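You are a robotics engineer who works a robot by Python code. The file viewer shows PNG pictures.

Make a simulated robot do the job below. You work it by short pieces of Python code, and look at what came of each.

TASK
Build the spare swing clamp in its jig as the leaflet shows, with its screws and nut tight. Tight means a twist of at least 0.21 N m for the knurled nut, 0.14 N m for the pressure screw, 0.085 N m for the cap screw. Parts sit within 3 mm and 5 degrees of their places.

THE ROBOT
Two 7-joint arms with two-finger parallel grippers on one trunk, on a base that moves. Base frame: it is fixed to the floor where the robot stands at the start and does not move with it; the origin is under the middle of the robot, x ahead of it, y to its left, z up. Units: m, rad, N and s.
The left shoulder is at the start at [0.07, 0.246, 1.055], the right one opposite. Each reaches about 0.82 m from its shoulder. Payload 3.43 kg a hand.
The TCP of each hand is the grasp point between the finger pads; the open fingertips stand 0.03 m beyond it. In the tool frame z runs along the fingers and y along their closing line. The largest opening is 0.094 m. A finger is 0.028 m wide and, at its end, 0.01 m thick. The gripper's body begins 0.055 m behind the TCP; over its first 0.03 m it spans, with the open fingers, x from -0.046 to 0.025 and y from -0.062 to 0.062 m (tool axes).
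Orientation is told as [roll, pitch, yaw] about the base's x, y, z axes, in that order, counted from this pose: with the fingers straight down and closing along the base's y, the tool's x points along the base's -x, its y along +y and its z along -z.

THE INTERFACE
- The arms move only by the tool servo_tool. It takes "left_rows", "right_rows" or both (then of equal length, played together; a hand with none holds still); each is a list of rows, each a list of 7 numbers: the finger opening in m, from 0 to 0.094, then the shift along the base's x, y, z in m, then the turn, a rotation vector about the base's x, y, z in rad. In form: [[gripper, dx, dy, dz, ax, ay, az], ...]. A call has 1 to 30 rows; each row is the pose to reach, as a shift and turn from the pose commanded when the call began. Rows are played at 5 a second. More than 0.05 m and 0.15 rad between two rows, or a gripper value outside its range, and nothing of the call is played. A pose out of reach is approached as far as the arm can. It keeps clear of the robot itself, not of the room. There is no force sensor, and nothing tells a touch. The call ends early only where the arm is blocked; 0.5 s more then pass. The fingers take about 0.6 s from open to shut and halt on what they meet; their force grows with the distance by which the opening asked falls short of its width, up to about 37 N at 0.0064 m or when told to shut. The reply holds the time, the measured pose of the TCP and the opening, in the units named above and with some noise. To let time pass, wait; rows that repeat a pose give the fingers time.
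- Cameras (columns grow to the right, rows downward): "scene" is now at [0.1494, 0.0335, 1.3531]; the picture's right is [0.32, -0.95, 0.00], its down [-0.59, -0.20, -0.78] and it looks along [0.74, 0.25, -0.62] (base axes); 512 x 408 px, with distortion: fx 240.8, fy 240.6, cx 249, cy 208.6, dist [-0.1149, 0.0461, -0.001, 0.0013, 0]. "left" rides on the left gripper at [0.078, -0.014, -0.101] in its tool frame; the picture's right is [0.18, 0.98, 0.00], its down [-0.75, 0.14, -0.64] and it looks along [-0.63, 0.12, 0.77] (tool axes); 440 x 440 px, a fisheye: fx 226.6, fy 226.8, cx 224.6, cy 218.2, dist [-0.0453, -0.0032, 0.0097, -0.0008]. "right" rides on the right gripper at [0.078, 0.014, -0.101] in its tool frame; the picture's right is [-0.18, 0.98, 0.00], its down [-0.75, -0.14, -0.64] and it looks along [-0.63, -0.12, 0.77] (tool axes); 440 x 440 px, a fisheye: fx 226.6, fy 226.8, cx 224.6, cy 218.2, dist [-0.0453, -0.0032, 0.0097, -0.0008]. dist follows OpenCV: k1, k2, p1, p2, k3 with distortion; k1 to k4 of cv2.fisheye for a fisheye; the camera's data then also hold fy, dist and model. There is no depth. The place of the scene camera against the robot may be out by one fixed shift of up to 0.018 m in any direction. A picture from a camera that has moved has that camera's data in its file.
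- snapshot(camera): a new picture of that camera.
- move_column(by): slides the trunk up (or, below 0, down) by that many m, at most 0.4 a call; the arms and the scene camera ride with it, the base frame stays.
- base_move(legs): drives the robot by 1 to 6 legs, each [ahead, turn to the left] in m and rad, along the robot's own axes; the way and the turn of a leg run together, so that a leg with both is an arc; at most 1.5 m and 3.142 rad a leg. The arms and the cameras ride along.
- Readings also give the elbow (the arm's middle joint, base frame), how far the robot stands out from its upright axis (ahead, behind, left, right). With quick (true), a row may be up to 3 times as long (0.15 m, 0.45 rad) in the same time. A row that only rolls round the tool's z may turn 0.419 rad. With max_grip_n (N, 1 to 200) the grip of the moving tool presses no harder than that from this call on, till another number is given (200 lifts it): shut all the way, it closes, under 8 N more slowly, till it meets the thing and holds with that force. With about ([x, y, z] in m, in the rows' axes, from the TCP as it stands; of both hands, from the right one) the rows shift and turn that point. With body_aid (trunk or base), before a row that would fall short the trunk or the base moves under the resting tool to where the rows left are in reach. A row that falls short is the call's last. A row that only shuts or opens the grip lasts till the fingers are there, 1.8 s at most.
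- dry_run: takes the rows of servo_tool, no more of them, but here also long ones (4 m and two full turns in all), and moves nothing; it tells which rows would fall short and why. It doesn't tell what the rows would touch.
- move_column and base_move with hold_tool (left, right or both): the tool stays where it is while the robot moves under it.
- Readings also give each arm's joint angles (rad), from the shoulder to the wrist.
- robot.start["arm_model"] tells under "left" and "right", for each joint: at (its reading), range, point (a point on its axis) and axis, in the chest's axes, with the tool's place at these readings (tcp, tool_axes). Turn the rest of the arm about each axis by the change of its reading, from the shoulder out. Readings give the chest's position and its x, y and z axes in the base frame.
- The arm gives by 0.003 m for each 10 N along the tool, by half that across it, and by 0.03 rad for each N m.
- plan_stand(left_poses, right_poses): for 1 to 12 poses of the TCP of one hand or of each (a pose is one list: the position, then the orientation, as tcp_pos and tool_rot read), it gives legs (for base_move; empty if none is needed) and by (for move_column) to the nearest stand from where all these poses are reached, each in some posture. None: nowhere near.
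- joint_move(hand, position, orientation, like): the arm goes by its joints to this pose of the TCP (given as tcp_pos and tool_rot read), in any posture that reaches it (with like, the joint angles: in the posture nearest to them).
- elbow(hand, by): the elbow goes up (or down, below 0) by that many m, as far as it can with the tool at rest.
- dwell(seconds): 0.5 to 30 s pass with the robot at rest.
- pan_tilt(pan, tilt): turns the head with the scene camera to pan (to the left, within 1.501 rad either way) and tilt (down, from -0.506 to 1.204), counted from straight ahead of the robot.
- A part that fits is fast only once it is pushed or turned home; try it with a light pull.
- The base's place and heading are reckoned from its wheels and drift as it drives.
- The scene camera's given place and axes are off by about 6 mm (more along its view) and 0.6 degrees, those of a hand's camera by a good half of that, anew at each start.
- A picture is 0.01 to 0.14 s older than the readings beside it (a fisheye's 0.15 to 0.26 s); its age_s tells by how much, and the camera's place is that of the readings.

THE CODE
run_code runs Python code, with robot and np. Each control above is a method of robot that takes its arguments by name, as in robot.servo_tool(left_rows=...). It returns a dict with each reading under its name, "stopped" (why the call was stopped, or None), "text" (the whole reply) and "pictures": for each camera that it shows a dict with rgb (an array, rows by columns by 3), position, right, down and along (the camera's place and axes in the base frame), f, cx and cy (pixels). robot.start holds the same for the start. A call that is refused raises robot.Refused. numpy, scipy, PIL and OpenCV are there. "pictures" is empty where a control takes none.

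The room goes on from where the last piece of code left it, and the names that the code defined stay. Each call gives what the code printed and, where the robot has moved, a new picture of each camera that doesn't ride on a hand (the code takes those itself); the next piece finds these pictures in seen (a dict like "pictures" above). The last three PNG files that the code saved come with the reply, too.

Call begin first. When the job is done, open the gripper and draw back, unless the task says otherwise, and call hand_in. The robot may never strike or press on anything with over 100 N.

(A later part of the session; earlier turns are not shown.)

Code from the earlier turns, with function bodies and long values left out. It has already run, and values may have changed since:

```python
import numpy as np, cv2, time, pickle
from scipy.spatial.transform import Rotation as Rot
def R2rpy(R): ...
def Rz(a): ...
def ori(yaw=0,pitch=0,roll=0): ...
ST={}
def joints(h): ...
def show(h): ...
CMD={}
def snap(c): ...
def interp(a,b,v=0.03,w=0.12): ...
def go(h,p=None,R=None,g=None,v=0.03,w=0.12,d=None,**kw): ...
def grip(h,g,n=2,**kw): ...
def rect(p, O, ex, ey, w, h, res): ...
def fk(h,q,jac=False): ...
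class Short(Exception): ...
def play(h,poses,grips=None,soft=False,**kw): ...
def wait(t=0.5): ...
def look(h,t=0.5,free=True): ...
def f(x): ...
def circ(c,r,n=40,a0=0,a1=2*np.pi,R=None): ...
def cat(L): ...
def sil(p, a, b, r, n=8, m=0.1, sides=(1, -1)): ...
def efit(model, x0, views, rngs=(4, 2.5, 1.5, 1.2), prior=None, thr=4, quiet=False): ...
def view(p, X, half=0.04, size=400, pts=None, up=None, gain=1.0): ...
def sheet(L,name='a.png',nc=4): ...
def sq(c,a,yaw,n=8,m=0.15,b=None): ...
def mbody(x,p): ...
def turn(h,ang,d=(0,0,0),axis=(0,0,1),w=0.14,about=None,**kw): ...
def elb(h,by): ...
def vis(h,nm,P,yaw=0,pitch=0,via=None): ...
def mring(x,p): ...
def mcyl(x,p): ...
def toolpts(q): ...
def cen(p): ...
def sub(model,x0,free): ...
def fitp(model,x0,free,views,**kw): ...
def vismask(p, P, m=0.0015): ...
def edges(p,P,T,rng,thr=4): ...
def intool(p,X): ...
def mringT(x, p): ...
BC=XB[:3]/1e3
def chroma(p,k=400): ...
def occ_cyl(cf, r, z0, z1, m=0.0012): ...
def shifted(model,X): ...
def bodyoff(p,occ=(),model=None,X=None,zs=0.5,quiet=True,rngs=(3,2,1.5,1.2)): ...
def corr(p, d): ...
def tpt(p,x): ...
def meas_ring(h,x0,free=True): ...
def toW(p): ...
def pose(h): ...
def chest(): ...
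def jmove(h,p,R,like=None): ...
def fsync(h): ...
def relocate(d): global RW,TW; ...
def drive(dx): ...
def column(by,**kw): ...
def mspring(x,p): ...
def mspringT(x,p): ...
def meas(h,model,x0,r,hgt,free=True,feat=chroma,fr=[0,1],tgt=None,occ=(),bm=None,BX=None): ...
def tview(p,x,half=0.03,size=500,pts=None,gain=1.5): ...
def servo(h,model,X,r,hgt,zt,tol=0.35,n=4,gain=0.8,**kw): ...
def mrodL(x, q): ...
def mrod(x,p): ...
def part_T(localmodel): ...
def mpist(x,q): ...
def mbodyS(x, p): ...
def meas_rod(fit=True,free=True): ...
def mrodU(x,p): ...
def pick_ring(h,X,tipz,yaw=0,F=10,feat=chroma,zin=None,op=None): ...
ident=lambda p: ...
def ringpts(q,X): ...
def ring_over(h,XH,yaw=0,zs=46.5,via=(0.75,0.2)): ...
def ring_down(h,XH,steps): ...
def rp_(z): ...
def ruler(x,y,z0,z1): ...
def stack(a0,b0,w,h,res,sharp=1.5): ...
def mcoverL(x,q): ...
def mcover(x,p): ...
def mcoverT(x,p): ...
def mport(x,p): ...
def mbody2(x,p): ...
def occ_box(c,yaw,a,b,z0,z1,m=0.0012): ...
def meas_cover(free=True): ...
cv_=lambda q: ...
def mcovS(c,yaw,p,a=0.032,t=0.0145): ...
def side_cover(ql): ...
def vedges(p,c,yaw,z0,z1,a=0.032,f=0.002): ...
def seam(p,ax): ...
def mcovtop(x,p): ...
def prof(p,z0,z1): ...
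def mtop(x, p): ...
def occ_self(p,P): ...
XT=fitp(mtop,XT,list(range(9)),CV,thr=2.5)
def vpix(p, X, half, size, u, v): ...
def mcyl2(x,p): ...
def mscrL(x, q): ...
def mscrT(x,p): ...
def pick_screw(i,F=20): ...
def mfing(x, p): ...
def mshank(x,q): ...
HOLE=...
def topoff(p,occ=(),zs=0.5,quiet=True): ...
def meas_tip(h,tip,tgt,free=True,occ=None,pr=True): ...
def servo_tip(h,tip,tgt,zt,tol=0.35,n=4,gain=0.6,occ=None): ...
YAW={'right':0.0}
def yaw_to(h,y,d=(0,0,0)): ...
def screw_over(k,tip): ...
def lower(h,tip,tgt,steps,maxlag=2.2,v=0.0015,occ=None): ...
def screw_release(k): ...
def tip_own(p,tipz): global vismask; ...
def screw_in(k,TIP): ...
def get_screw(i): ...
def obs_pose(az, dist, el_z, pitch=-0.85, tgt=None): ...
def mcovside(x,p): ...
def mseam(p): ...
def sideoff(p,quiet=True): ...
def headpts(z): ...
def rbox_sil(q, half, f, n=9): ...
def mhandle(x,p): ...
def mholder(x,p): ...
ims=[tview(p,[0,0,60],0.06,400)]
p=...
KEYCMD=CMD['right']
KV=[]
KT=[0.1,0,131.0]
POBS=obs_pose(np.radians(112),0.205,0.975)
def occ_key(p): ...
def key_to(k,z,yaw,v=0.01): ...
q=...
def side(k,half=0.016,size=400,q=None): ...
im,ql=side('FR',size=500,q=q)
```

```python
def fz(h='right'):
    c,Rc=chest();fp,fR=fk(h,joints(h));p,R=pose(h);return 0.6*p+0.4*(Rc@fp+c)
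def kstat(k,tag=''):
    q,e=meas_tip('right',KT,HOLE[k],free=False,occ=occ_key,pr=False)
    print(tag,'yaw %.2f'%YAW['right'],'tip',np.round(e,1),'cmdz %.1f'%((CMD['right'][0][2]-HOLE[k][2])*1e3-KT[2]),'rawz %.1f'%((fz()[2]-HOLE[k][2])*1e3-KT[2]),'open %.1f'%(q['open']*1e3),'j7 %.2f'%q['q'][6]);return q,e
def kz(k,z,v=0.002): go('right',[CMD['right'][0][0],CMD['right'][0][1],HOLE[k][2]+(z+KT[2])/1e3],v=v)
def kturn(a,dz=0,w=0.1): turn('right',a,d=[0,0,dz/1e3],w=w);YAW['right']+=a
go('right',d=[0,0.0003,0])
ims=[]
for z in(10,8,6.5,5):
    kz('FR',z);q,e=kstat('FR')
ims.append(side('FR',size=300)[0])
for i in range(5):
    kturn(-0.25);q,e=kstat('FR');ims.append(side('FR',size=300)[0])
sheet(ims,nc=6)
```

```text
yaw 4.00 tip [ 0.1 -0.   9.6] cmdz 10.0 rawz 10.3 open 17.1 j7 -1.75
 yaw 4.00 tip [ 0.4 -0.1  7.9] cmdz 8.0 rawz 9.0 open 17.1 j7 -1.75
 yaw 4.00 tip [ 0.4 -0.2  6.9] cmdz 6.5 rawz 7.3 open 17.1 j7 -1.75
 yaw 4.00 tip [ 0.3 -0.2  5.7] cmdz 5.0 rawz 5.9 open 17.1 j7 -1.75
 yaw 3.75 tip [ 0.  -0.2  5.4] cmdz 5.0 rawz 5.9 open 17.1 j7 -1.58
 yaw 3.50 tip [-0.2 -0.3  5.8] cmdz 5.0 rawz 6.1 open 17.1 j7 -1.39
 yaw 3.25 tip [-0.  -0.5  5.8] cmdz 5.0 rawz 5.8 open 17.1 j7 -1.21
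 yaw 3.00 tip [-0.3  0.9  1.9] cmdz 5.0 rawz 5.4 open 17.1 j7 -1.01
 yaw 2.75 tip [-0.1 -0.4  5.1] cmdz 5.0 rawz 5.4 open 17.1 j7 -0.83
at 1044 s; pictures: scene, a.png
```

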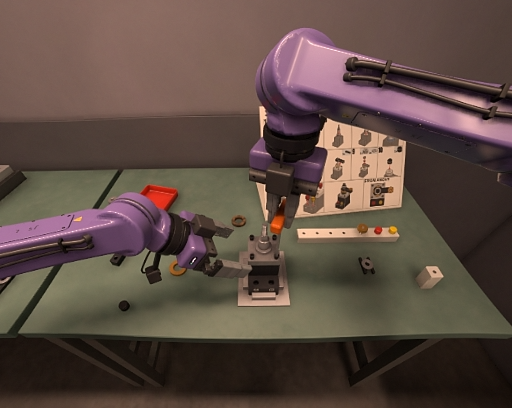

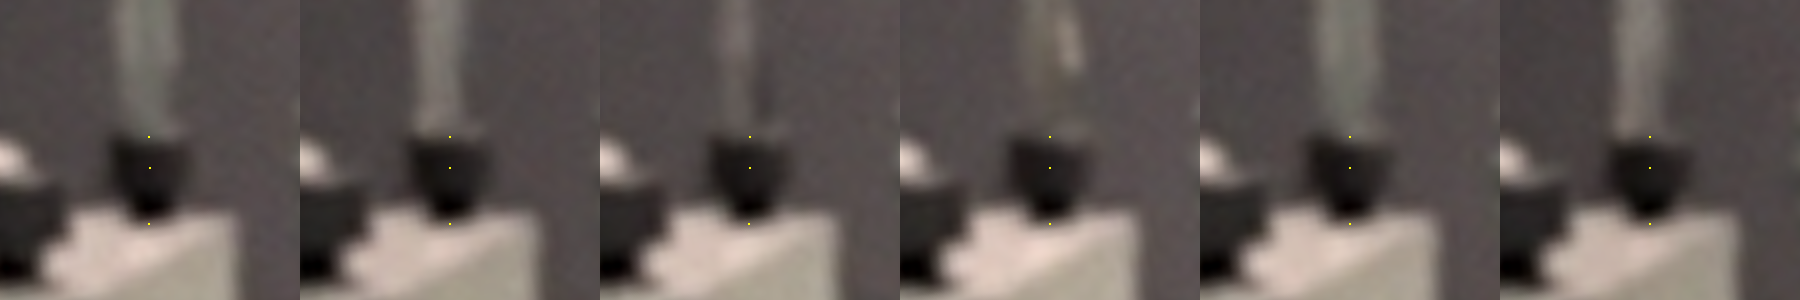

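```python
grip('right',0.0,n=1,max_grip_n=12)
kz('FR',4.0);q,e=kstat('FR');o0=q['open']
ims=[side('FR',size=300)[0]]
for i in range(13):
    kturn(-0.28,dz=-0.05);q,e=kstat('FR')
    if i%3==2: ims.append(side('FR',size=300)[0])
    if q['open']>o0+0.0008 or q['q'][6]>2.5: break
ims.append(side('FR',size=300)[0]);sheet(ims,nc=6)
```

```text
yaw 2.75 tip [-0.1 -0.2  4.9] cmdz 4.0 rawz 5.3 open 17.3 j7 -0.83
 yaw 2.47 tip [-0.  -0.   5.1] cmdz 3.9 rawz 5.4 open 17.4 j7 -0.61
 yaw 2.19 tip [ 0.1 -0.2  5.6] cmdz 3.9 rawz 5.5 open 17.4 j7 -0.38
 yaw 1.91 tip [-0.  -0.1  5.4] cmdz 3.8 rawz 6.0 open 17.4 j7 -0.18
 yaw 1.63 tip [-0.2 -0.   5.6] cmdz 3.8 rawz 5.8 open 17.3 j7 0.05
 yaw 1.35 tip [0.2 0.2 5.2] cmdz 3.7 rawz 5.6 open 17.3 j7 0.25
 yaw 1.07 tip [-0.1  0.4  5.4] cmdz 3.7 rawz 5.5 open 17.4 j7 0.48
 yaw 0.79 tip [-0.7  0.2  6.8] cmdz 3.6 rawz 5.4 open 17.4 j7 0.68
 yaw 0.51 tip [-0.2  0.4  6.1] cmdz 3.6 rawz 5.4 open 17.4 j7 0.90
 yaw 0.23 tip [0.3 0.5 4.1] cmdz 3.5 rawz 5.4 open 17.4 j7 1.10
 yaw -0.05 tip [0.2 0.6 5.4] cmdz 3.5 rawz 5.3 open 17.4 j7 1.31
 yaw -0.33 tip [0.3 0.4 5.4] cmdz 3.4 rawz 5.4 open 17.4 j7 1.57
 yaw -0.61 tip [0.2 0.3 5.6] cmdz 3.4 rawz 4.8 open 17.3 j7 1.83
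 yaw -0.89 tip [ 1.  -0.2  3.6] cmdz 3.3 rawz 4.6 open 17.3 j7 2.14
at 1069 s; pictures: scene, a.png
```

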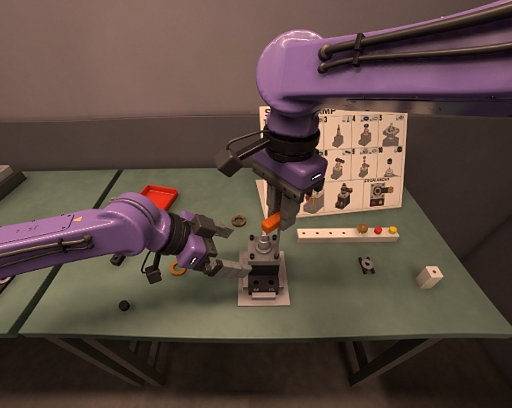

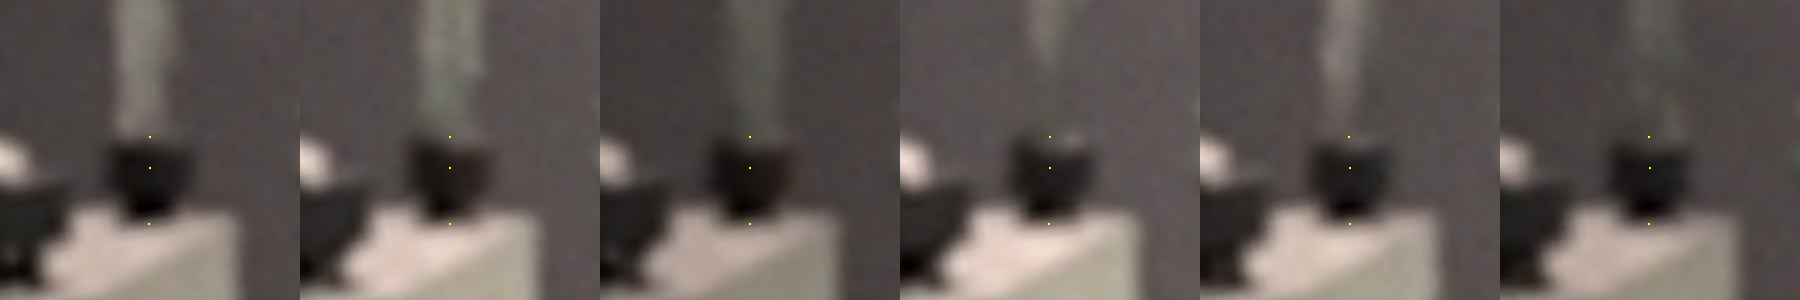

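```python
def headz(ql,k,z0=8.0):
    # fit of the head's lower rim and of the cover's near top edge in the same picture
    f=lambda x,p: cat([circ(HOLE[k]+[0,0,x[0]/1e3-0.006],0.0048,3,az(p)+s_*0.75,az(p)+s_*1.2) for s_ in(1,-1)])
    az=lambda p: np.arctan2(*(np.array(p['position'])-HOLE[k])[1::-1])
    w=np.array([-np.sin(az(ql)),np.cos(az(ql)),0])
    im=rect(ql,HOLE[k]-w*0.007+[0,0,0.013],w,[0,0,-1],0.014,0.017,0.0001).mean(2)
    return im
def dark_area(ql,k):
    im=headz(ql,k);prof=im[:,35:105].mean(1);bg=np.median(im[5:25,:15]);lo=prof[50:100].min();t=(bg+lo)/2
    i=np.argmax(prof[20:]<t)+20;return 13-i*0.1
def stroke(k,back=5*np.pi/3,step=0.28,zpress=1.3,verbose=False,ztip=None):
    # lift, wind back, re-enter, turn clockwise until the fingers are pried or the wrist is at its end
    z0=(fz()[2]-HOLE[k][2])*1e3-KT[2] if ztip is None else ztip
    kz(k,12.5,0.003);kturn(back,w=0.2)
    go('right',key_to(k,11,YAW['right'])+KOFF[k],v=0.002);kz(k,z0+2);kz(k,z0-zpress)
    q,e=kstat(k,'in');o0=q['open'];tot=0
    while tot<back-1e-3:
        a=min(step,back-tot);kturn(-a,dz=-a/(2*np.pi)*0.9);tot+=a
        if verbose: kstat(k)
        if ST['right_opening']>o0+0.0007: print('pried',ST['right_opening'],'after',tot);break
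    q,e=kstat(k,'end');return q
KOFF={k:np.zeros(3) for k in HOLE};KOFF['FR']=np.array([0,0.0002,0])
ims=[];im,ql=side('FR',size=300);ims.append(im);print(dark_area(ql,'FR'))
q=stroke('FR');im,ql=side('FR',size=300);ims.append(im);print(dark_area(ql,'FR'))
sheet(ims)
```

```text
8.0
in yaw 4.35 tip [ 0.4 -0.3  4.8] cmdz 3.3 rawz 4.8 open 17.3 j7 -2.06
end yaw -0.89 tip [ 1.  -0.1  2.8] cmdz 2.5 rawz 3.9 open 17.4 j7 2.09
7.0
at 1102 s; pictures: scene, a.png
```

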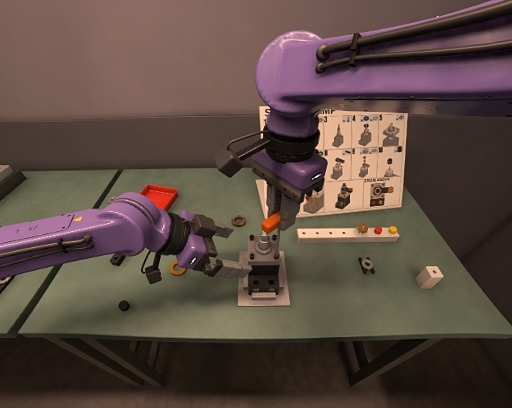

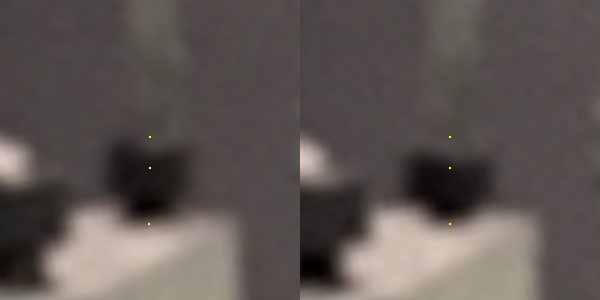

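```python
ims=[]
for i in range(2):
    q=stroke('FR',step=0.2);im,ql=side('FR',size=300);ims.append(im);print(dark_area(ql,'FR'))
    if q['open']>0.018 or YAW['right']>-0.8: break
sheet(ims)
```

```text
in yaw 4.35 tip [ 0.6 -0.4  3.8] cmdz 2.6 rawz 4.1 open 17.3 j7 -2.06
end yaw -0.89 tip [ 1.1 -0.3  1.6] cmdz 1.9 rawz 3.3 open 17.3 j7 2.12
6.3999999999999995
in yaw 4.35 tip [ 0.5 -0.4  3.6] cmdz 2.0 rawz 3.5 open 17.3 j7 -2.06
end yaw -0.89 tip [ 1.1 -0.2  2.2] cmdz 1.3 rawz 3.2 open 17.3 j7 2.12
5.1
at 1174 s; pictures: scene, a.png
```

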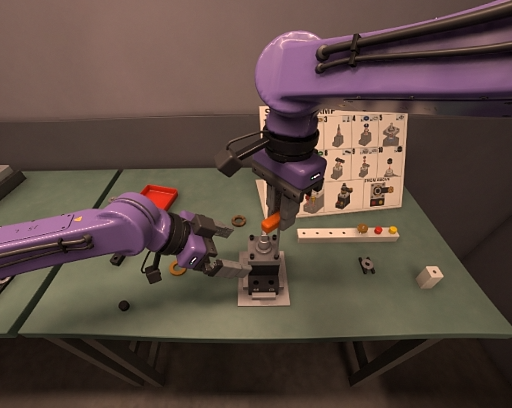

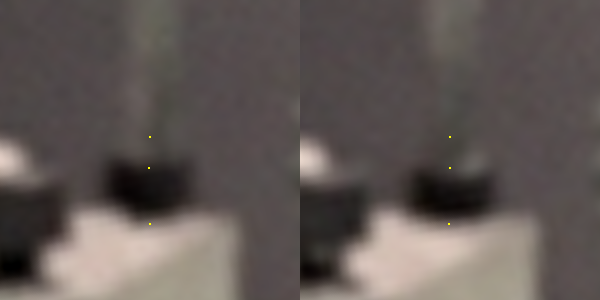

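```python
def mhandT(x,p):
    c=tpt(p,x);R=p['fR']@Rot.from_rotvec(np.array([x[3],x[4],x[5]])/1e3).as_matrix()
    P,T=rbox_sil({'position':(np.array(p['position'])-c)@R},np.array([0.035,0.0087,0.0095]),0.003);return P@R.T+c,T@R.T
def handle_yaw(q):
    return fitp(mhandT,[0,0,21,0,0,0],[0,1,2,5],[chroma(q)],rngs=(5,3,2,1.5),quiet=True,prior=[1,0.3,1,None])
k='FR';z0=3.0
print(handle_yaw(q))
kz(k,11,0.003);kturn(5*np.pi/3,w=0.2);go('right',key_to(k,9,YAW['right'])+KOFF[k],v=0.002);kz(k,z0+2);kz(k,z0-1.3)
q,e=kstat(k,'in');o0=q['open'];tot=0;ims=[]
while tot<5.2:
    kturn(-0.13,dz=-0.015);tot+=0.13;q=look('right',free=False);x=handle_yaw(q)
    print('%.2f open %.1f hy %.0f z %.1f'%(tot,q['open']*1e3,x[5],(fz()[2]-HOLE[k][2])*1e3-KT[2]),end=' | ')
    if q['open']>o0+0.0007 or abs(x[5])>80: break
im,ql=side('FR',size=400);print(dark_area(ql,'FR'));sheet([im,tview(q,[0,0,40],0.05,400,pts=mhandT(x,q)[0])])
```

```text
[ 2.1292  0.1904 21.0817  0.      0.     -1.2393]
in yaw 4.35 tip [ 0.4 -0.   7.8] cmdz 1.7 rawz 7.9 open 17.3 j7 -2.07
0.13 open 17.3 hy 44 z 7.8 | 0.26 open 17.3 hy 2 z 7.9 | 0.39 open 17.3 hy -7 z 7.6 | 0.52 open 17.3 hy -6 z 7.6 | 0.65 open 17.3 hy -7 z 7.4 | 0.78 open 17.3 hy -5 z 6.7 | 0.91 open 17.3 hy -26 z 5.8 | 1.04 open 17.3 hy -27 z 5.9 | 1.17 open 17.3 hy -27 z 5.8 | 1.30 open 17.3 hy -18 z 6.7 | 1.43 open 17.3 hy 28 z 6.5 | 1.56 open 17.3 hy 36 z 6.6 | 1.69 open 17.3 hy 31 z 6.4 | 1.82 open 17.2 hy 46 z 6.3 | 1.95 open 17.2 hy 10 z 6.3 | 2.08 open 17.2 hy 13 z 6.3 | 2.21 open 17.2 hy 13 z 6.6 | 2.34 open 17.2 hy 13 z 6.3 | 2.47 open 17.3 hy 11 z 6.2 | 2.60 open 17.3 hy 7 z 6.1 | 2.73 open 17.3 hy 8 z 6.4 | 2.86 open 17.3 hy 8 z 6.0 | 2.99 open 17.3 hy 10 z 5.8 | 3.12 open 17.3 hy -14 z 5.8 | 3.25 open 17.3 hy -7 z 6.3 | 3.38 open 17.3 hy -13 z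 6.2 | 3.51 open 17.3 hy -14 z 5.5 | 3.64 open 17.2 hy -8 z 5.2 | 3.77 open 17.3 hy -14 z 5.3 | 3.90 open 17.3 hy -12 z 6.6 | 4.03 open 17.3 hy -0 z 6.2 | 4.16 open 17.3 hy -6 z 6.0 | 4.29 open 17.3 hy -2 z 6.3 | 4.42 open 17.3 hy -23 z 6.3 | 4.55 open 17.3 hy -3 z 5.2 | 4.68 open 17.3 hy 10 z 5.1 | 4.81 open 17.3 hy -9 z 5.4 | 4.94 open 17.3 hy -11 z 4.5 | 5.07 open 17.3 hy 25 z 5.5 | 5.20 open 17.3 hy -1 z 5.0 | 5.33 open 17.3 hy 29 z 5.2 | 4.9
at 1243 s; pictures: scene, a.png
```

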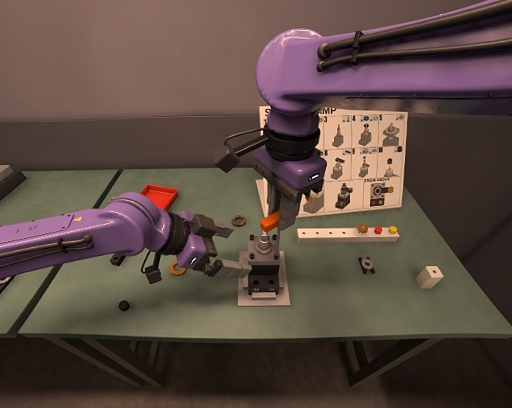

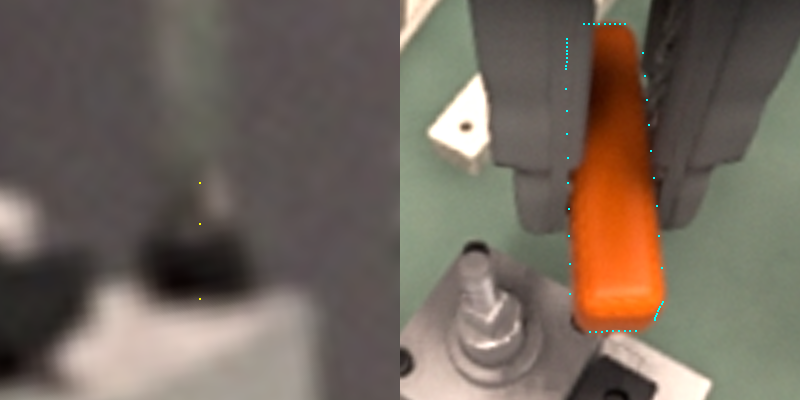

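```python
kz('FR',14,0.003)
ims=[]
for y in(-0.98,0.59,2.16,3.73):
    kturn(y-YAW['right'],w=0.2);q,e=kstat('FR');im,ql=side('FR',size=400,q=q);ims.append(im);print(handle_yaw(q))
sheet(ims)
```

```text
yaw -0.98 tip [ 1.3 -0.1 15.3] cmdz 14.0 rawz 16.4 open 17.3 j7 2.25
[ -0.2345  -0.6132  23.3834   0.       0.     -17.3694]
 yaw 0.59 tip [-0.1 -0.5 18.3] cmdz 14.0 rawz 16.0 open 17.3 j7 1.06
[ -0.3825  -0.3549  23.1742   0.       0.     -10.2518]
 yaw 2.16 tip [-0.  -0.1 16.1] cmdz 14.0 rawz 16.3 open 17.3 j7 -0.14
[ 2.6633  0.8725 19.5994  0.      0.     12.8409]
 yaw 3.73 tip [ 0.3 -0.4 15.6] cmdz 14.0 rawz 15.7 open 17.3 j7 -1.46
[-0.0487 -0.4592 21.6239  0.      0.     -6.3184]
at 1255 s; pictures: scene, a.png
```

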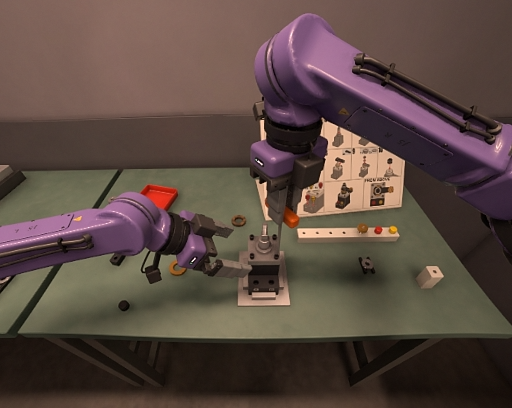

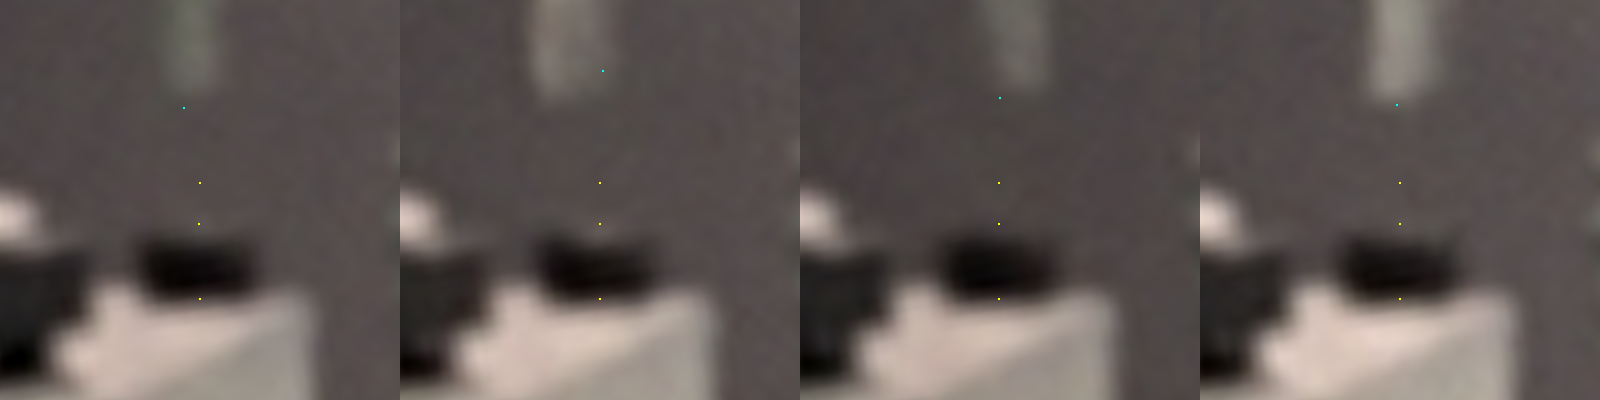

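```python
kz('FR',25,0.003)
POBS2=obs_pose(np.radians(112),0.20,1.07,pitch=-0.45);print(POBS2[0]);
go('left',POBS[0]-POBS[1][:,2]*0.04);go('left',*POBS2,v=0.015)
KV=[];dd=[]
for y in(3.93,3.14,2.36,1.57,0.79,0,-0.79):
    kturn(y-YAW['right'],w=0.2);a=look('right',free=False);b=sideoff(look('left'));KV.append((a,b));dd.append(a['fp']-CMD['right'][0])
print(np.array(dd)*1e3)
sheet([view(b,tpt(a,[0,0,125]),0.02,250,gain=1.6,pts=np.array([tpt(a,[0,0,z]) for z in range(101,140,5)])) for a,b in KV],nc=7)
```

```text
[0.735  0.0598 1.0131]
[[ 0.5    -0.3346  2.4069]
 [ 0.9487 -0.1139  2.7974]
 [-0.2267  0.2438  1.8661]
 [-0.2662  0.21    2.4528]
 [ 0.9728  0.4737  2.182 ]
 [ 0.5805  0.1425  2.3576]
 [-0.0737 -1.047   1.9073]]
at 1275 s; pictures: scene, a.png
```

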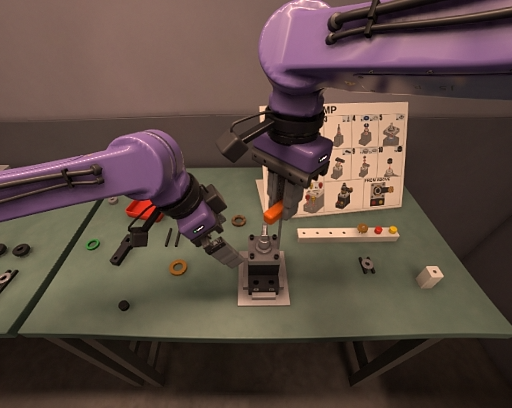

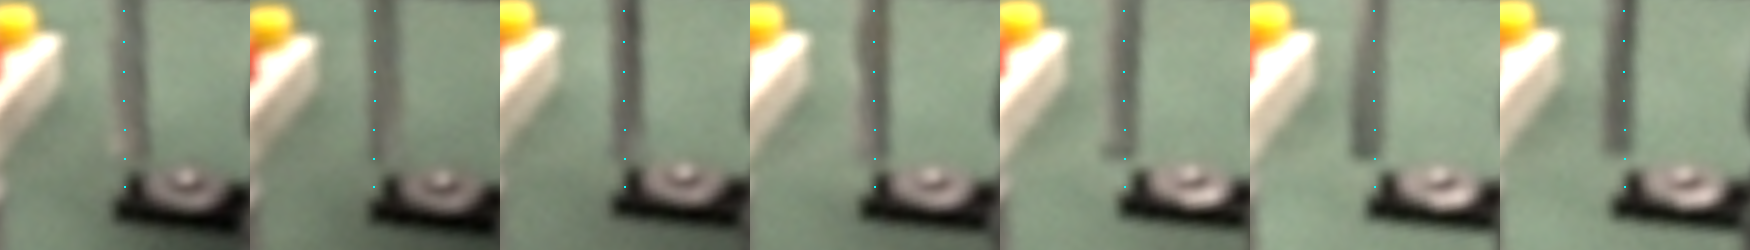

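```python
CMD['right']=(CMD['right'][0]+np.mean(dd,0)*[0.5,0.5,1],CMD['right'][1])
def shaft_lat(a,b,tip):
    c=tpt(a,tip);o=np.array(b['position'])-c;w=np.cross([0,0,1],o);w/=np.linalg.norm(w)
    im=rect(b,c-w*0.008+[0,0,0.012],w,[0,0,-1],0.016,0.008,0.0001);g=(im[...,1]-im[...,0])/(im.sum(2)+1);pr=g.mean(0)
    bg=np.linspace(pr[:15].mean(),pr[-15:].mean(),160);m=np.clip(bg-pr,0,None);m=np.clip(m-0.25*m.max(),0,0.35*m.max())
    return ((m*np.arange(160)).sum()/m.sum()+0.5)*0.1-8,w
def tipcal(KV,tip):
    A=[];y=[]
    for a,b in KV:
        l,w=shaft_lat(a,b,tip);A.append(np.r_[w@a['fR'][:,0],w@a['fR'][:,1],1]);y.append(l)
    A=np.array(A);y=np.array(y);c=np.linalg.lstsq(A,y,rcond=None)[0];print('lat',y,'fit',c,'res',y-A@c);return [tip[0]+c[0]*1.07,tip[1]+c[1]*1.07,tip[2]]
KT=tipcal(KV,[0,0,130.5]);print(KT)
```

```text
lat [ 0.244   1.6695  0.2285 -1.2477 -1.135  -1.1871 -1.7769] fit [-1.3027  0.19   -0.442 ] res [-0.3291  0.8018 -0.1757 -0.6879  0.319   0.5653 -0.4934]
[np.float64(-1.3938517039112532), np.float64(0.20328789980595377), 130.5]
at 1275 s; pictures: none, as the robot has not moved
```

```python
def tipz(k): return (fz()[2]-HOLE[k][2])*1e3-KT[2]
def ctip(): return CMD['right'][0]+CMD['right'][1]@np.array(KT)/1e3
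def kturn(a,dz=0,w=0.1): turn('right',a,d=[0,0,dz/1e3],w=w,about=ctip());YAW['right']+=a
def kgo(k,z,off=(0,0),v=0.002): go('right',key_to(k,z,YAW['right'])+KOFF[k]+np.r_[np.array(off)/1e3,0],v=v)
def enter(k,top):
    kgo(k,top+2.5,v=0.003);kgo(k,top-2.3,v=0.0015);wait(0.5);z=tipz(k);n=0;tw=0
    while z>top-1.2 and n<8:
        r=0.5+0.25*(n//2);sg=1 if n%2==0 else -1;L=[]
        for t in np.linspace(0,1,11)[1:]:
            R=ori(YAW['right']-0.55*np.sin(np.pi*t)*sg*(n>0));rr=r*np.sin(np.pi*min(1,t))**0.5
            L.append((HOLE[k]+KOFF[k]+np.array([rr*np.cos(t*4*np.pi+n),rr*np.sin(t*4*np.pi+n),top-2.3])/1e3-R@np.array(KT)/1e3,R))
        LL=[]
        for a,b in zip([CMD['right']]+L,L): LL+=interp(a,b,w=0.14)
        play('right',LL);wait(0.5);z=tipz(k);n+=1
    if z>top-1.2: print('NOT entered',z);kgo(k,top+3);return None
    kgo(k,top-5.0,v=0.0015);wait(0.5);z=tipz(k);print('entered after %d wiggles, z %.1f'%(n,z));return z
def tighten(k,maxa,step=0.1,dop=0.0012,pitch=1.0):
    wait(0.5);o0=ST['right_opening'];tot=0;log=[]
    while tot<maxa-1e-3:
        a=min(step,maxa-tot);kturn(-a,dz=-a/(2*np.pi)*pitch*0.8);tot+=a;log.append(round(ST['right_opening']*1e3,1))
        if ST['right_opening']>o0+dop: print('pried after %.2f'%tot,log[-6:],'z %.1f'%tipz(k));return True
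    print('stroke done',max(log),'z %.1f'%tipz(k));return False
KOFF['FR']=np.zeros(3)
kturn(4.35-YAW['right'],w=0.2);kgo('FR',10,v=0.005);q,e=kstat('FR');b=sideoff(look('left'));print(shaft_lat(q,b,KT))
z=enter('FR',6.5)
if z is not None:
    r=tighten('FR',5.2,pitch=0.3);q=look('right',free=False);x=handle_yaw(q);print(x)
    sheet([view(sideoff(look('left')),HOLE['FR']+[0,0,0.008],0.02,400,gain=1.6),tview(q,[0,0,40],0.05,400,pts=mhandT([0,0,21,0,0,0],q)[0])])
```

```text
yaw 4.35 tip [ 0.5 -0.6  9.6] cmdz 10.0 rawz 10.2 open 17.3 j7 -2.07
(np.float64(-0.11469530567062058), array([-0.971, -0.239,  0.   ]))
entered after 2 wiggles, z 3.2
pried after 2.90 [17.5, 17.5, 17.8, 17.6, 17.7, 19.1] z 2.3
[  1.974    0.6038  20.1521   0.       0.     -67.1561]
at 1316 s; pictures: scene, a.png
```

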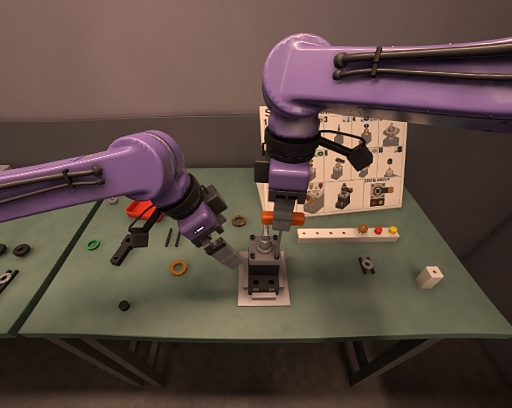

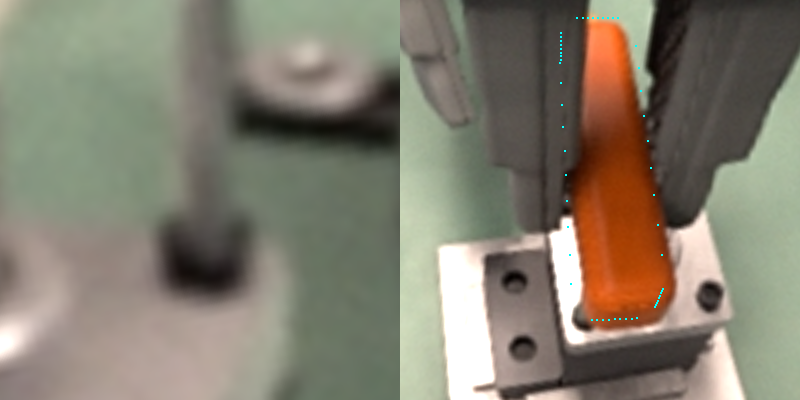

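```python
def finish(k):
    o1=ST['right_opening'];kturn(-0.04);wait(0.5);o2=ST['right_opening'];print('opening %.1f -> %.1f'%(o1*1e3,o2*1e3))
    for i in range(8):
        if ST['right_opening']<0.0179: break
        kturn(0.03);wait(0.5)
    print('relaxed after',i*0.03,ST['right_opening'])
    kz(k,tipz(k)+2,0.002);kz(k,14,0.002);wait(0.5);print('out',ST['right_opening'],tipz(k));kz(k,25,0.005)
def recal(k,yaws=(3.93,2.36,0.79,-0.79)):
    KV=[];dd=[]
    ys=sorted(yaws,key=lambda y:y) if YAW['right']<1.6 else sorted(yaws,reverse=True)
    for y in ys:
        kturn(y-YAW['right'],w=0.2);a=look('right',free=False);b=look('left');KV.append((a,b));dd.append(a['fp']-CMD['right'][0])
    print('cmd offset',np.mean(dd,0)*1e3);CMD['right']=(CMD['right'][0]+np.mean(dd,0)*[0.5,0.5,1],CMD['right'][1])
    KT[:]=tipcal(KV,KT);print('KT',np.round(KT,2))
    return [view(b,tpt(a,[0,0,125]),0.02,250,gain=1.6,pts=np.array([tpt(a,[KT[0],KT[1],KT[2]-z]) for z in range(0,30,5)])) for a,b in KV]
finish('FR');sheet(recal('FR'))
```

```text
opening 19.1 -> 19.9
relaxed after 0.09 0.0174
out 0.0176 12.438650124689644
cmd offset [0.3279 0.134  0.0005]
lat [4.1982 4.2307 3.3445 3.8445] fit [ 0.3867 -0.2656  3.9049] res [-0.1326  0.132  -0.1325  0.1332]
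KT [ -0.98  -0.08 130.5 ]
at 1339 s; pictures: scene, a.png
```

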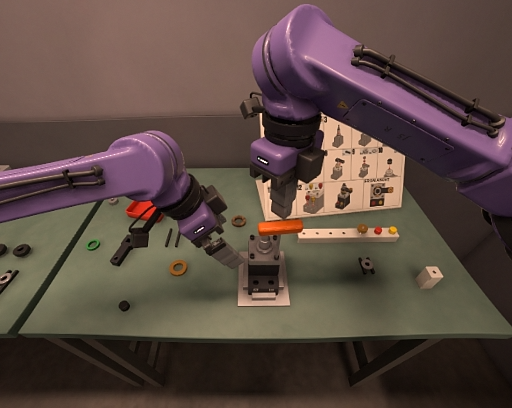

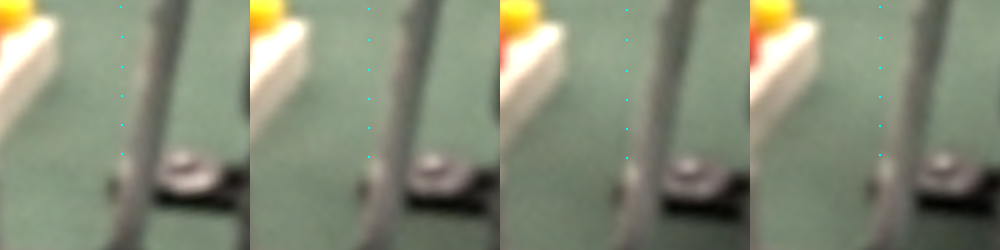

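```python
show('right');a=look('right');b=sideoff(look('left'));sc=snap('scene')
sheet([view(a,HOLE['FR']+[0,0,0.1],0.06,500),view(b,HOLE['FR']+[0,0,0.03],0.06,500,gain=1.4,pts=np.array([HOLE['FR']+[0,0,z/1e3] for z in range(0,100,5)])),view(sc,HOLE['FR']+[0,0,0.08],0.09,500,gain=1.4)])
```

```text
right [ 0.7295 -0.0434  1.1051] rpy [-0.001  -0.006  -2.3599] open 0.0001 q [ 1.944  0.415  1.798  1.609 -0.22  -2.484 -1.655] t 1339.1 stopped None
at 1340 s; pictures: scene, a.png
```

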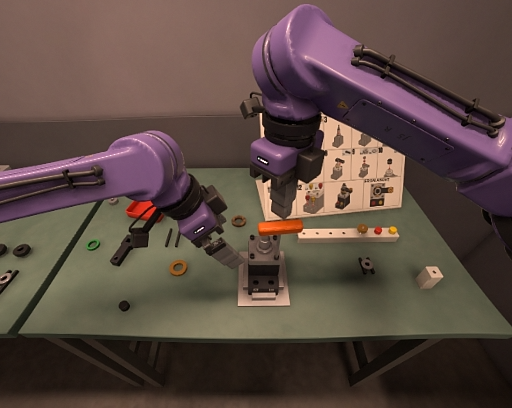

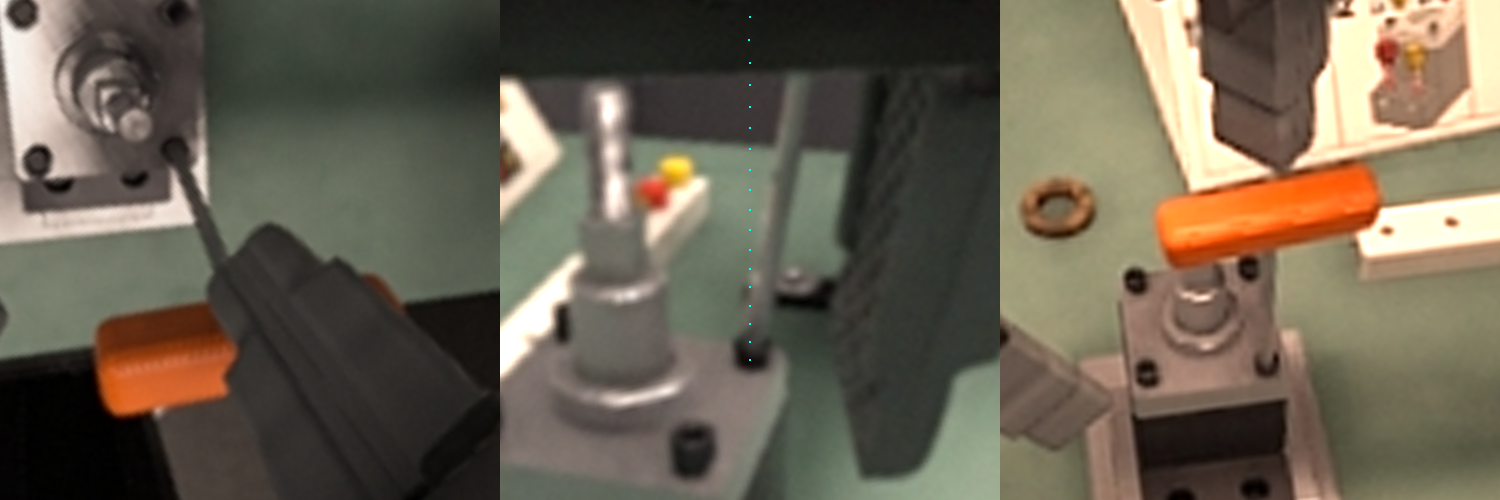

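```python
go('right',d=[0,0,0.025],v=0.01);grip('right',0.094,n=2,max_grip_n=25)
HV=[]
for y in(3.14,1.57,0.3):
    kturn(y-YAW['right'],w=0.2);a=look('right');HV.append(a)
def mkey(x,p):
    # key pivoting about its tip in the socket: lean x, lean y (mrad), yaw, tip z
    R=Rot.from_rotvec([x[0]/1e3,x[1]/1e3,0]).as_matrix()@Rz(x[2]/1e3);t=HOLE[KK]+[0,0,x[3]/1e3];c=t+R@[0,0,0.110]
    P,T=rbox_sil({'position':(np.array(p['position'])-c)@R},np.array([0.0087,0.035,0.0095]),0.003)
    return cat([(P@R.T+c,T@R.T),sil(p,t+R@[0,0,0.012],t+R@[0,0,0.04],0.0027,6)])
KK='FR'
x=efit(mkey,[0,-170,0,2.5],[chroma(p) for p in HV],rngs=(14,10,6,4,2,1.5))
x=efit(mkey,x,HV+[b],rngs=(2,1.5));XKEY=x
sheet([view(p,HOLE['FR']+[0,0,0.09],0.06,450,pts=mkey(x,p)[0]) for p in HV]+[view(b,HOLE['FR']+[0,0,0.03],0.04,450,gain=1.4,pts=mkey(x,b)[0])])
```

```text
fit [ -24.52 -168.1    93.46    3.73] med res 0.35 n 186 / 198
fit [ -25.08 -167.23   87.28    2.42] med res 0.36 n 207 / 264
at 1349 s; pictures: scene, a.png
```

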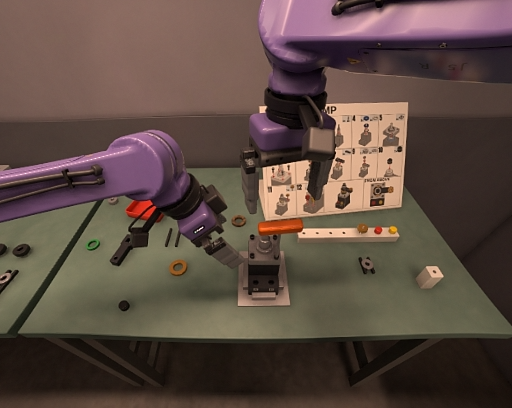

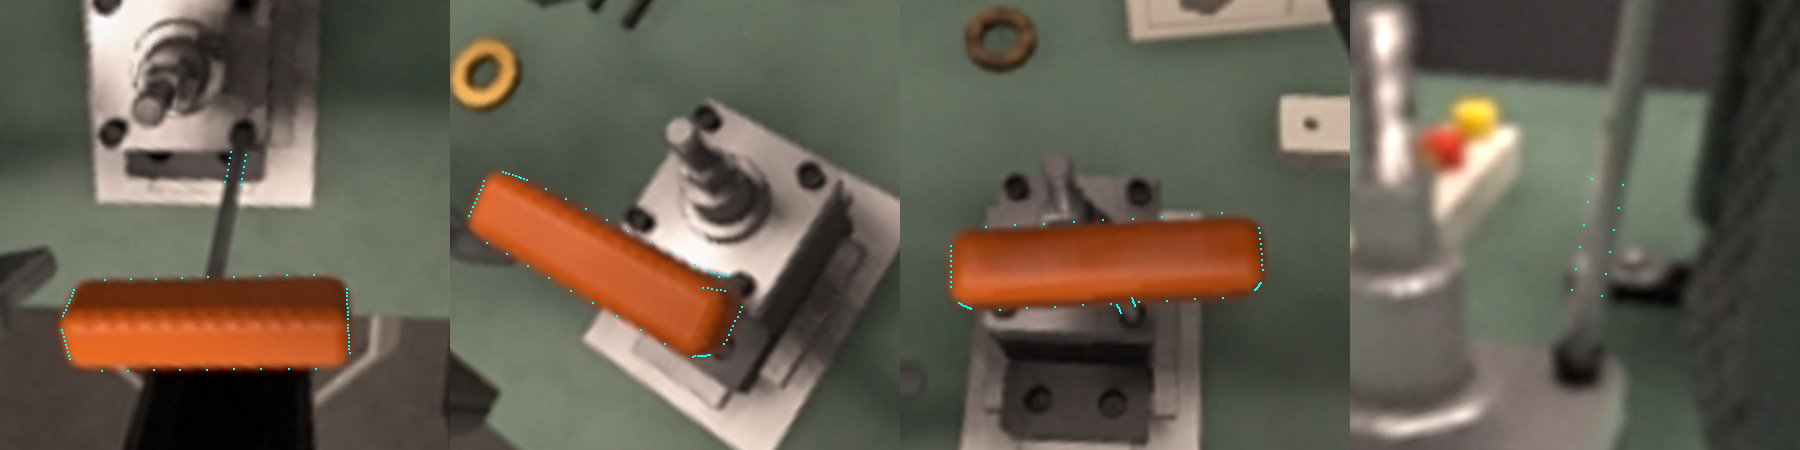

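```python
Rl=Rot.from_rotvec([XKEY[0]/1e3,XKEY[1]/1e3,0]).as_matrix();ky=np.pi/2+XKEY[2]/1e3;t=HOLE['FR']+[0,0,0.0026]
KT[:]=[0,0,130.5]
kturn(ky-YAW['right'],w=0.2)
go('right',t+Rl@[0,0,0.17],Rl@ori(ky),g=0.04,v=0.01,w=0.05);go('right',t+Rl@[0,0,0.1305],v=0.005)
a=look('right');x=efit(mkey,XKEY,[chroma(a)],rngs=(3,2,1.5),prior=[20,20,30,0.5]);hc=HOLE['FR']+[0,0,x[3]/1e3]+Rot.from_rotvec([x[0]/1e3,x[1]/1e3,0]).as_matrix()@[0,0,0.11]
print('handle in tool',intool(a,hc)*1e3)
grip('right',0.023,n=2);grip('right',0.0,n=6,max_grip_n=20);print(ST['right_opening'])
L=[]
for f in np.linspace(1,0,9)[1:]:
    Rf=Rot.from_rotvec(np.array([XKEY[0],XKEY[1],0])/1e3*f).as_matrix();L.append((t+Rf@[0,0,0.1305],Rf@ori(ky)))
if 0.0165<ST['right_opening']<0.0185:
    play('right',L);grip('right',0.0,n=2,max_grip_n=200);wait(0.5);print(ST['right_opening'],tipz('FR'))
    a1=look('right',free=False);kz('FR',10,0.0015);a2=look('right',free=False);b=sideoff(look('left'));print(ST['right_opening'],tipz('FR'))
    sheet([tview(a1,[0,0,40],0.05,400,pts=mhandT([0,0,21,0,0,0],a1)[0]),tview(a2,[0,0,40],0.05,400,pts=mhandT([0,0,21,0,0,0],a2)[0]),view(b,HOLE['FR']+[0,0,0.01],0.02,400,gain=1.5)])
```

```text
fit [ -27.63 -175.66   56.8     2.52] med res 0.25 n 57 / 66
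handle in tool [-0.4394  0.3584 20.3376]
0.0173
0.0169 2.6368380595305894
0.0169 10.143354641320599
at 1365 s; pictures: scene, a.png
```

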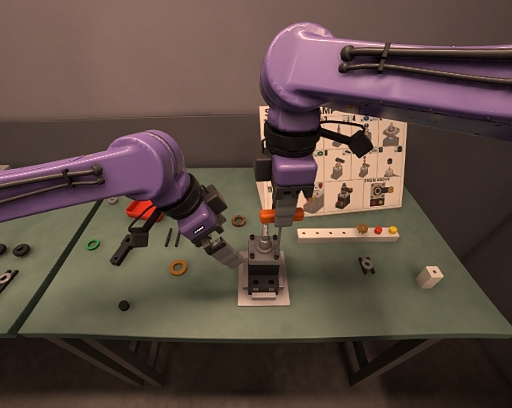

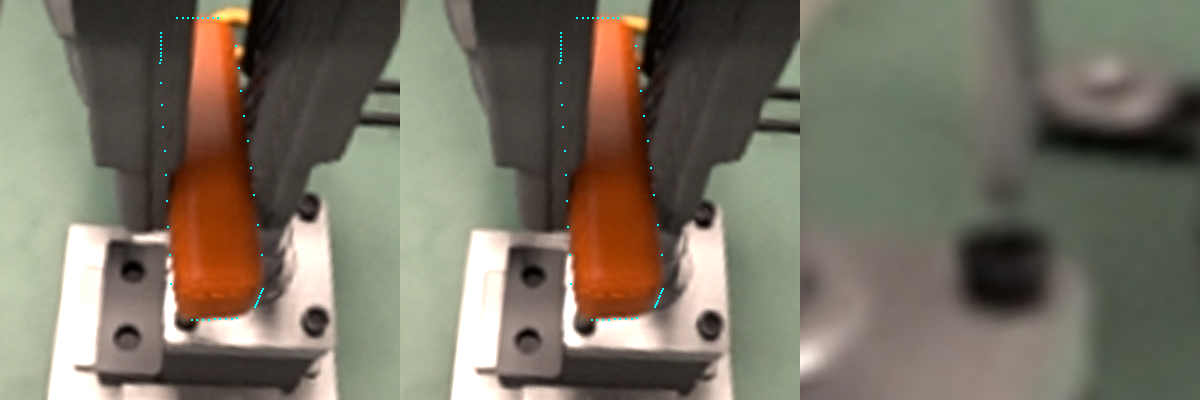

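```python
def kforce(F): grip('right',0.0,n=1,max_grip_n=F)
def klift(k,z=14):
    kforce(200);z0=tipz(k);kz(k,z0+1,0.002);kz(k,z0+6,0.0015);a=look('right',free=False)
    x=handle_yaw(a);lag=z0+6-tipz(k)
    ok=0.0163<a['open']<0.0176 and lag<2.0 and x[2]<24.5 and x[0]<4
    if not ok: print('LIFT PROBLEM',a['open'],lag,x);sheet([tview(a,[0,0,40],0.05,400,pts=mhandT([0,0,21,0,0,0],a)[0])]);raise Short()
    kz(k,max(z,z0+6),0.003)
def finish(k):
    o1=ST['right_opening'];kturn(-0.04);wait(0.5);o2=ST['right_opening'];print('opening %.1f -> %.1f'%(o1*1e3,o2*1e3))
    for i in range(8):
        if ST['right_opening']<0.0178: break
        kturn(0.03);wait(0.5)
    kturn(0.06);print('relaxed after',i*0.03+0.06,ST['right_opening'])
    klift(k)
    return o2-o1
POBS3=obs_pose(np.radians(112),0.25,1.04,pitch=-0.65)
go('left',*POBS3,v=0.015)
kz('FR',18,0.004)
sheet(recal('FR',(3.93,3.14,2.36,1.57,0.79,0,-0.79)),nc=7)
```

```text
cmd offset [0.0391 0.0117 0.3106]
lat [-0.9086 -0.9385 -0.6834 -0.8148  0.3763 -0.042  -1.4924] fit [ 0.4206  0.362  -0.7085] res [ 0.3442  0.077  -0.0781 -0.5647  0.5399  0.3571 -0.6755]
KT [  0.45   0.39 130.5 ]
at 1386 s; pictures: scene, a.png
```

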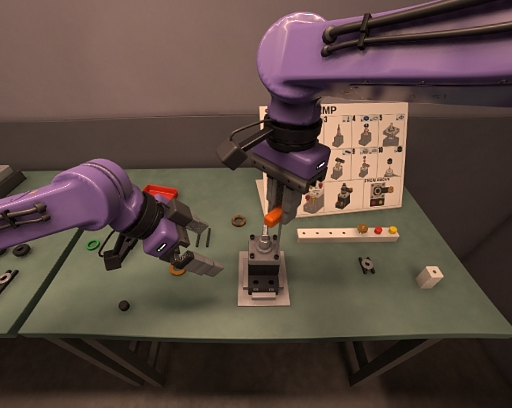

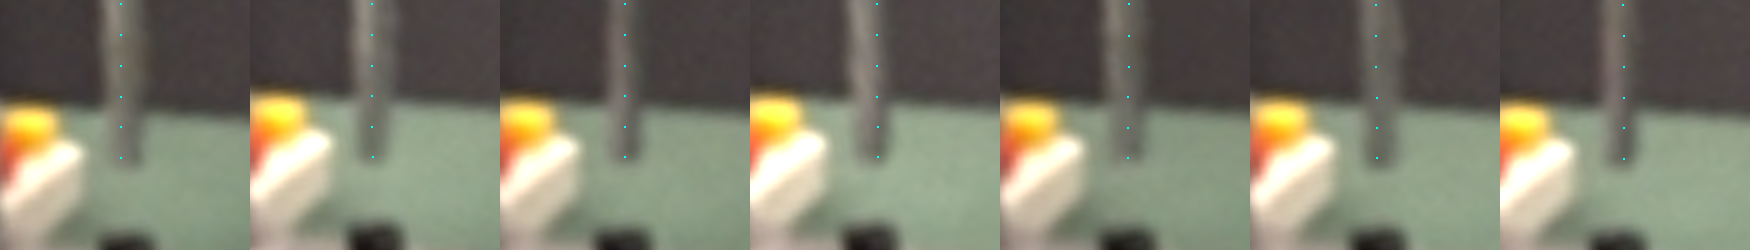

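```python
KT[:]=[0.25,0.1,131.0]
def drive_screw(k,top=9.6,nmax=7,y0=4.35,fine_from=3):
    for n in range(nmax):
        kturn(y0-YAW['right'],w=0.2);kforce(25)
        z=enter(k,top)
        if z is None: return False
        kforce(12)
        r=tighten(k,5*np.pi/3,step=0.1 if n>=fine_from or top<7.8 else 0.26)
        if r: finish(k);return True
        top=min(top,tipz(k)+4.2);klift(k,top+4)
    return False
kgo('FR',25,v=0.01);kgo('FL',25,v=0.015);kgo('BL',25,v=0.015)
kturn(4.35-YAW['right'],w=0.2);kgo('BL',13,v=0.005);q,e=kstat('BL')
im0,_=side('BL',size=400,q=q)
r=drive_screw('BL',nmax=2);print(r)
sheet([im0,side('BL',size=400)[0]])
```

```text
yaw 4.35 tip [-4.2 -1.   4.4] cmdz 13.0 rawz 12.7 open 16.8 j7 -2.20
entered after 3 wiggles, z 6.5
stroke done 17.4 z 5.7
entered after 2 wiggles, z 5.4
stroke done 17.3 z 5.3
False
at 1485 s; pictures: scene, a.png
```

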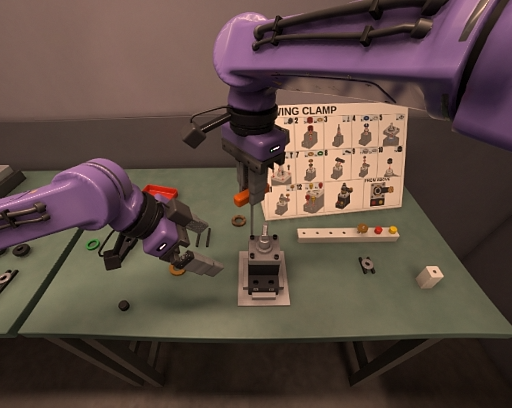

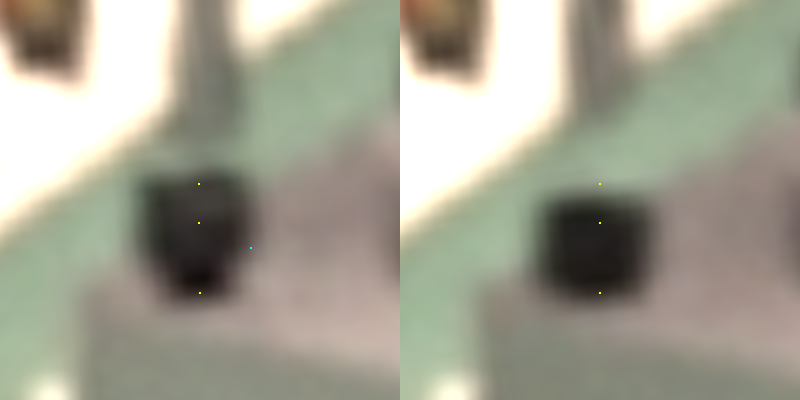

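```python
KOFF['BL']=np.array([0.0006,0.0002,0])
r=drive_screw('BL',top=8.7,nmax=4,fine_from=1);print(r)
a=look('right');sheet([side('BL',size=400)[0],tview(a,[0,0,40],0.05,400,pts=mhandT([0,0,21,0,0,0],a)[0])])
```

```text
entered after 2 wiggles, z 7.3
stroke done 17.6 z 4.7
NOT entered 8.797516578400462
False
at 1570 s; pictures: scene, a.png
```

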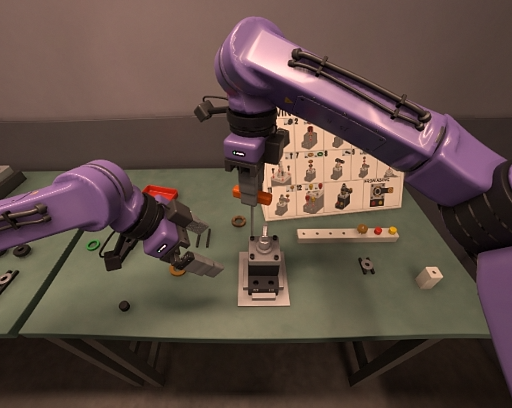

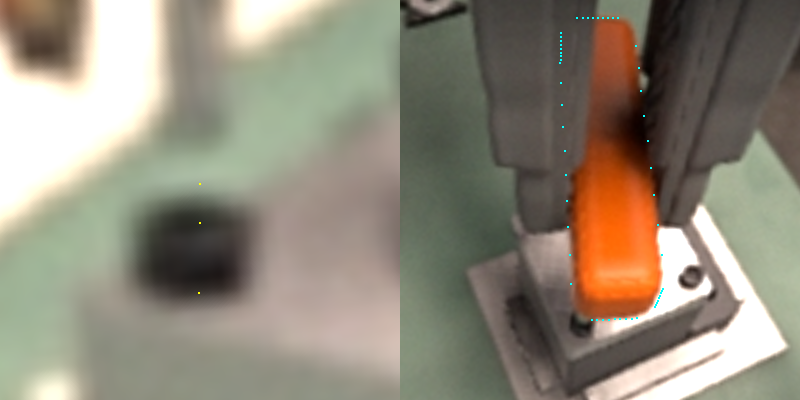

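```python
def resync(h='right',n=4,amp=0.0012,verbose=True):
    dd=[];rr=[];P0=CMD[h]
    for i in range(n):
        go(h,P0[0]+amp*np.array([np.cos(i*2*np.pi/n),np.sin(i*2*np.pi/n),0.8*(i%2)]));wait(0.5)
        c,Rc=chest();fp,fR=fk(h,joints(h));dd.append(fz(h)-CMD[h][0]);rr.append(0.5*(Rot.from_matrix(Rc@fR@CMD[h][1].T).as_rotvec()+Rot.from_matrix(pose(h)[1]@CMD[h][1].T).as_rotvec()))
    d=np.mean(dd,0);r=np.mean(rr,0)
    if verbose: print('resync',np.round(d*1e3,2),'rot',np.round(r*1e3,1))
    CMD[h]=(CMD[h][0]+d,Rot.from_rotvec(r).as_matrix()@CMD[h][1])
    go(h,*P0);return d
resync();resync();q,e=kstat('BL');sheet([side('BL',size=400)[0]])
```

```text
resync [0.72 0.24 1.75] rot [-5.1  1.3 -3.2]
resync [-0.21  0.1   0.19] rot [ 3.9  1.2 -4. ]
 yaw 4.35 tip [-3.6  0.5  3. ] cmdz 11.7 rawz 11.4 open 16.9 j7 -2.26
at 1581 s; pictures: scene, a.png
```

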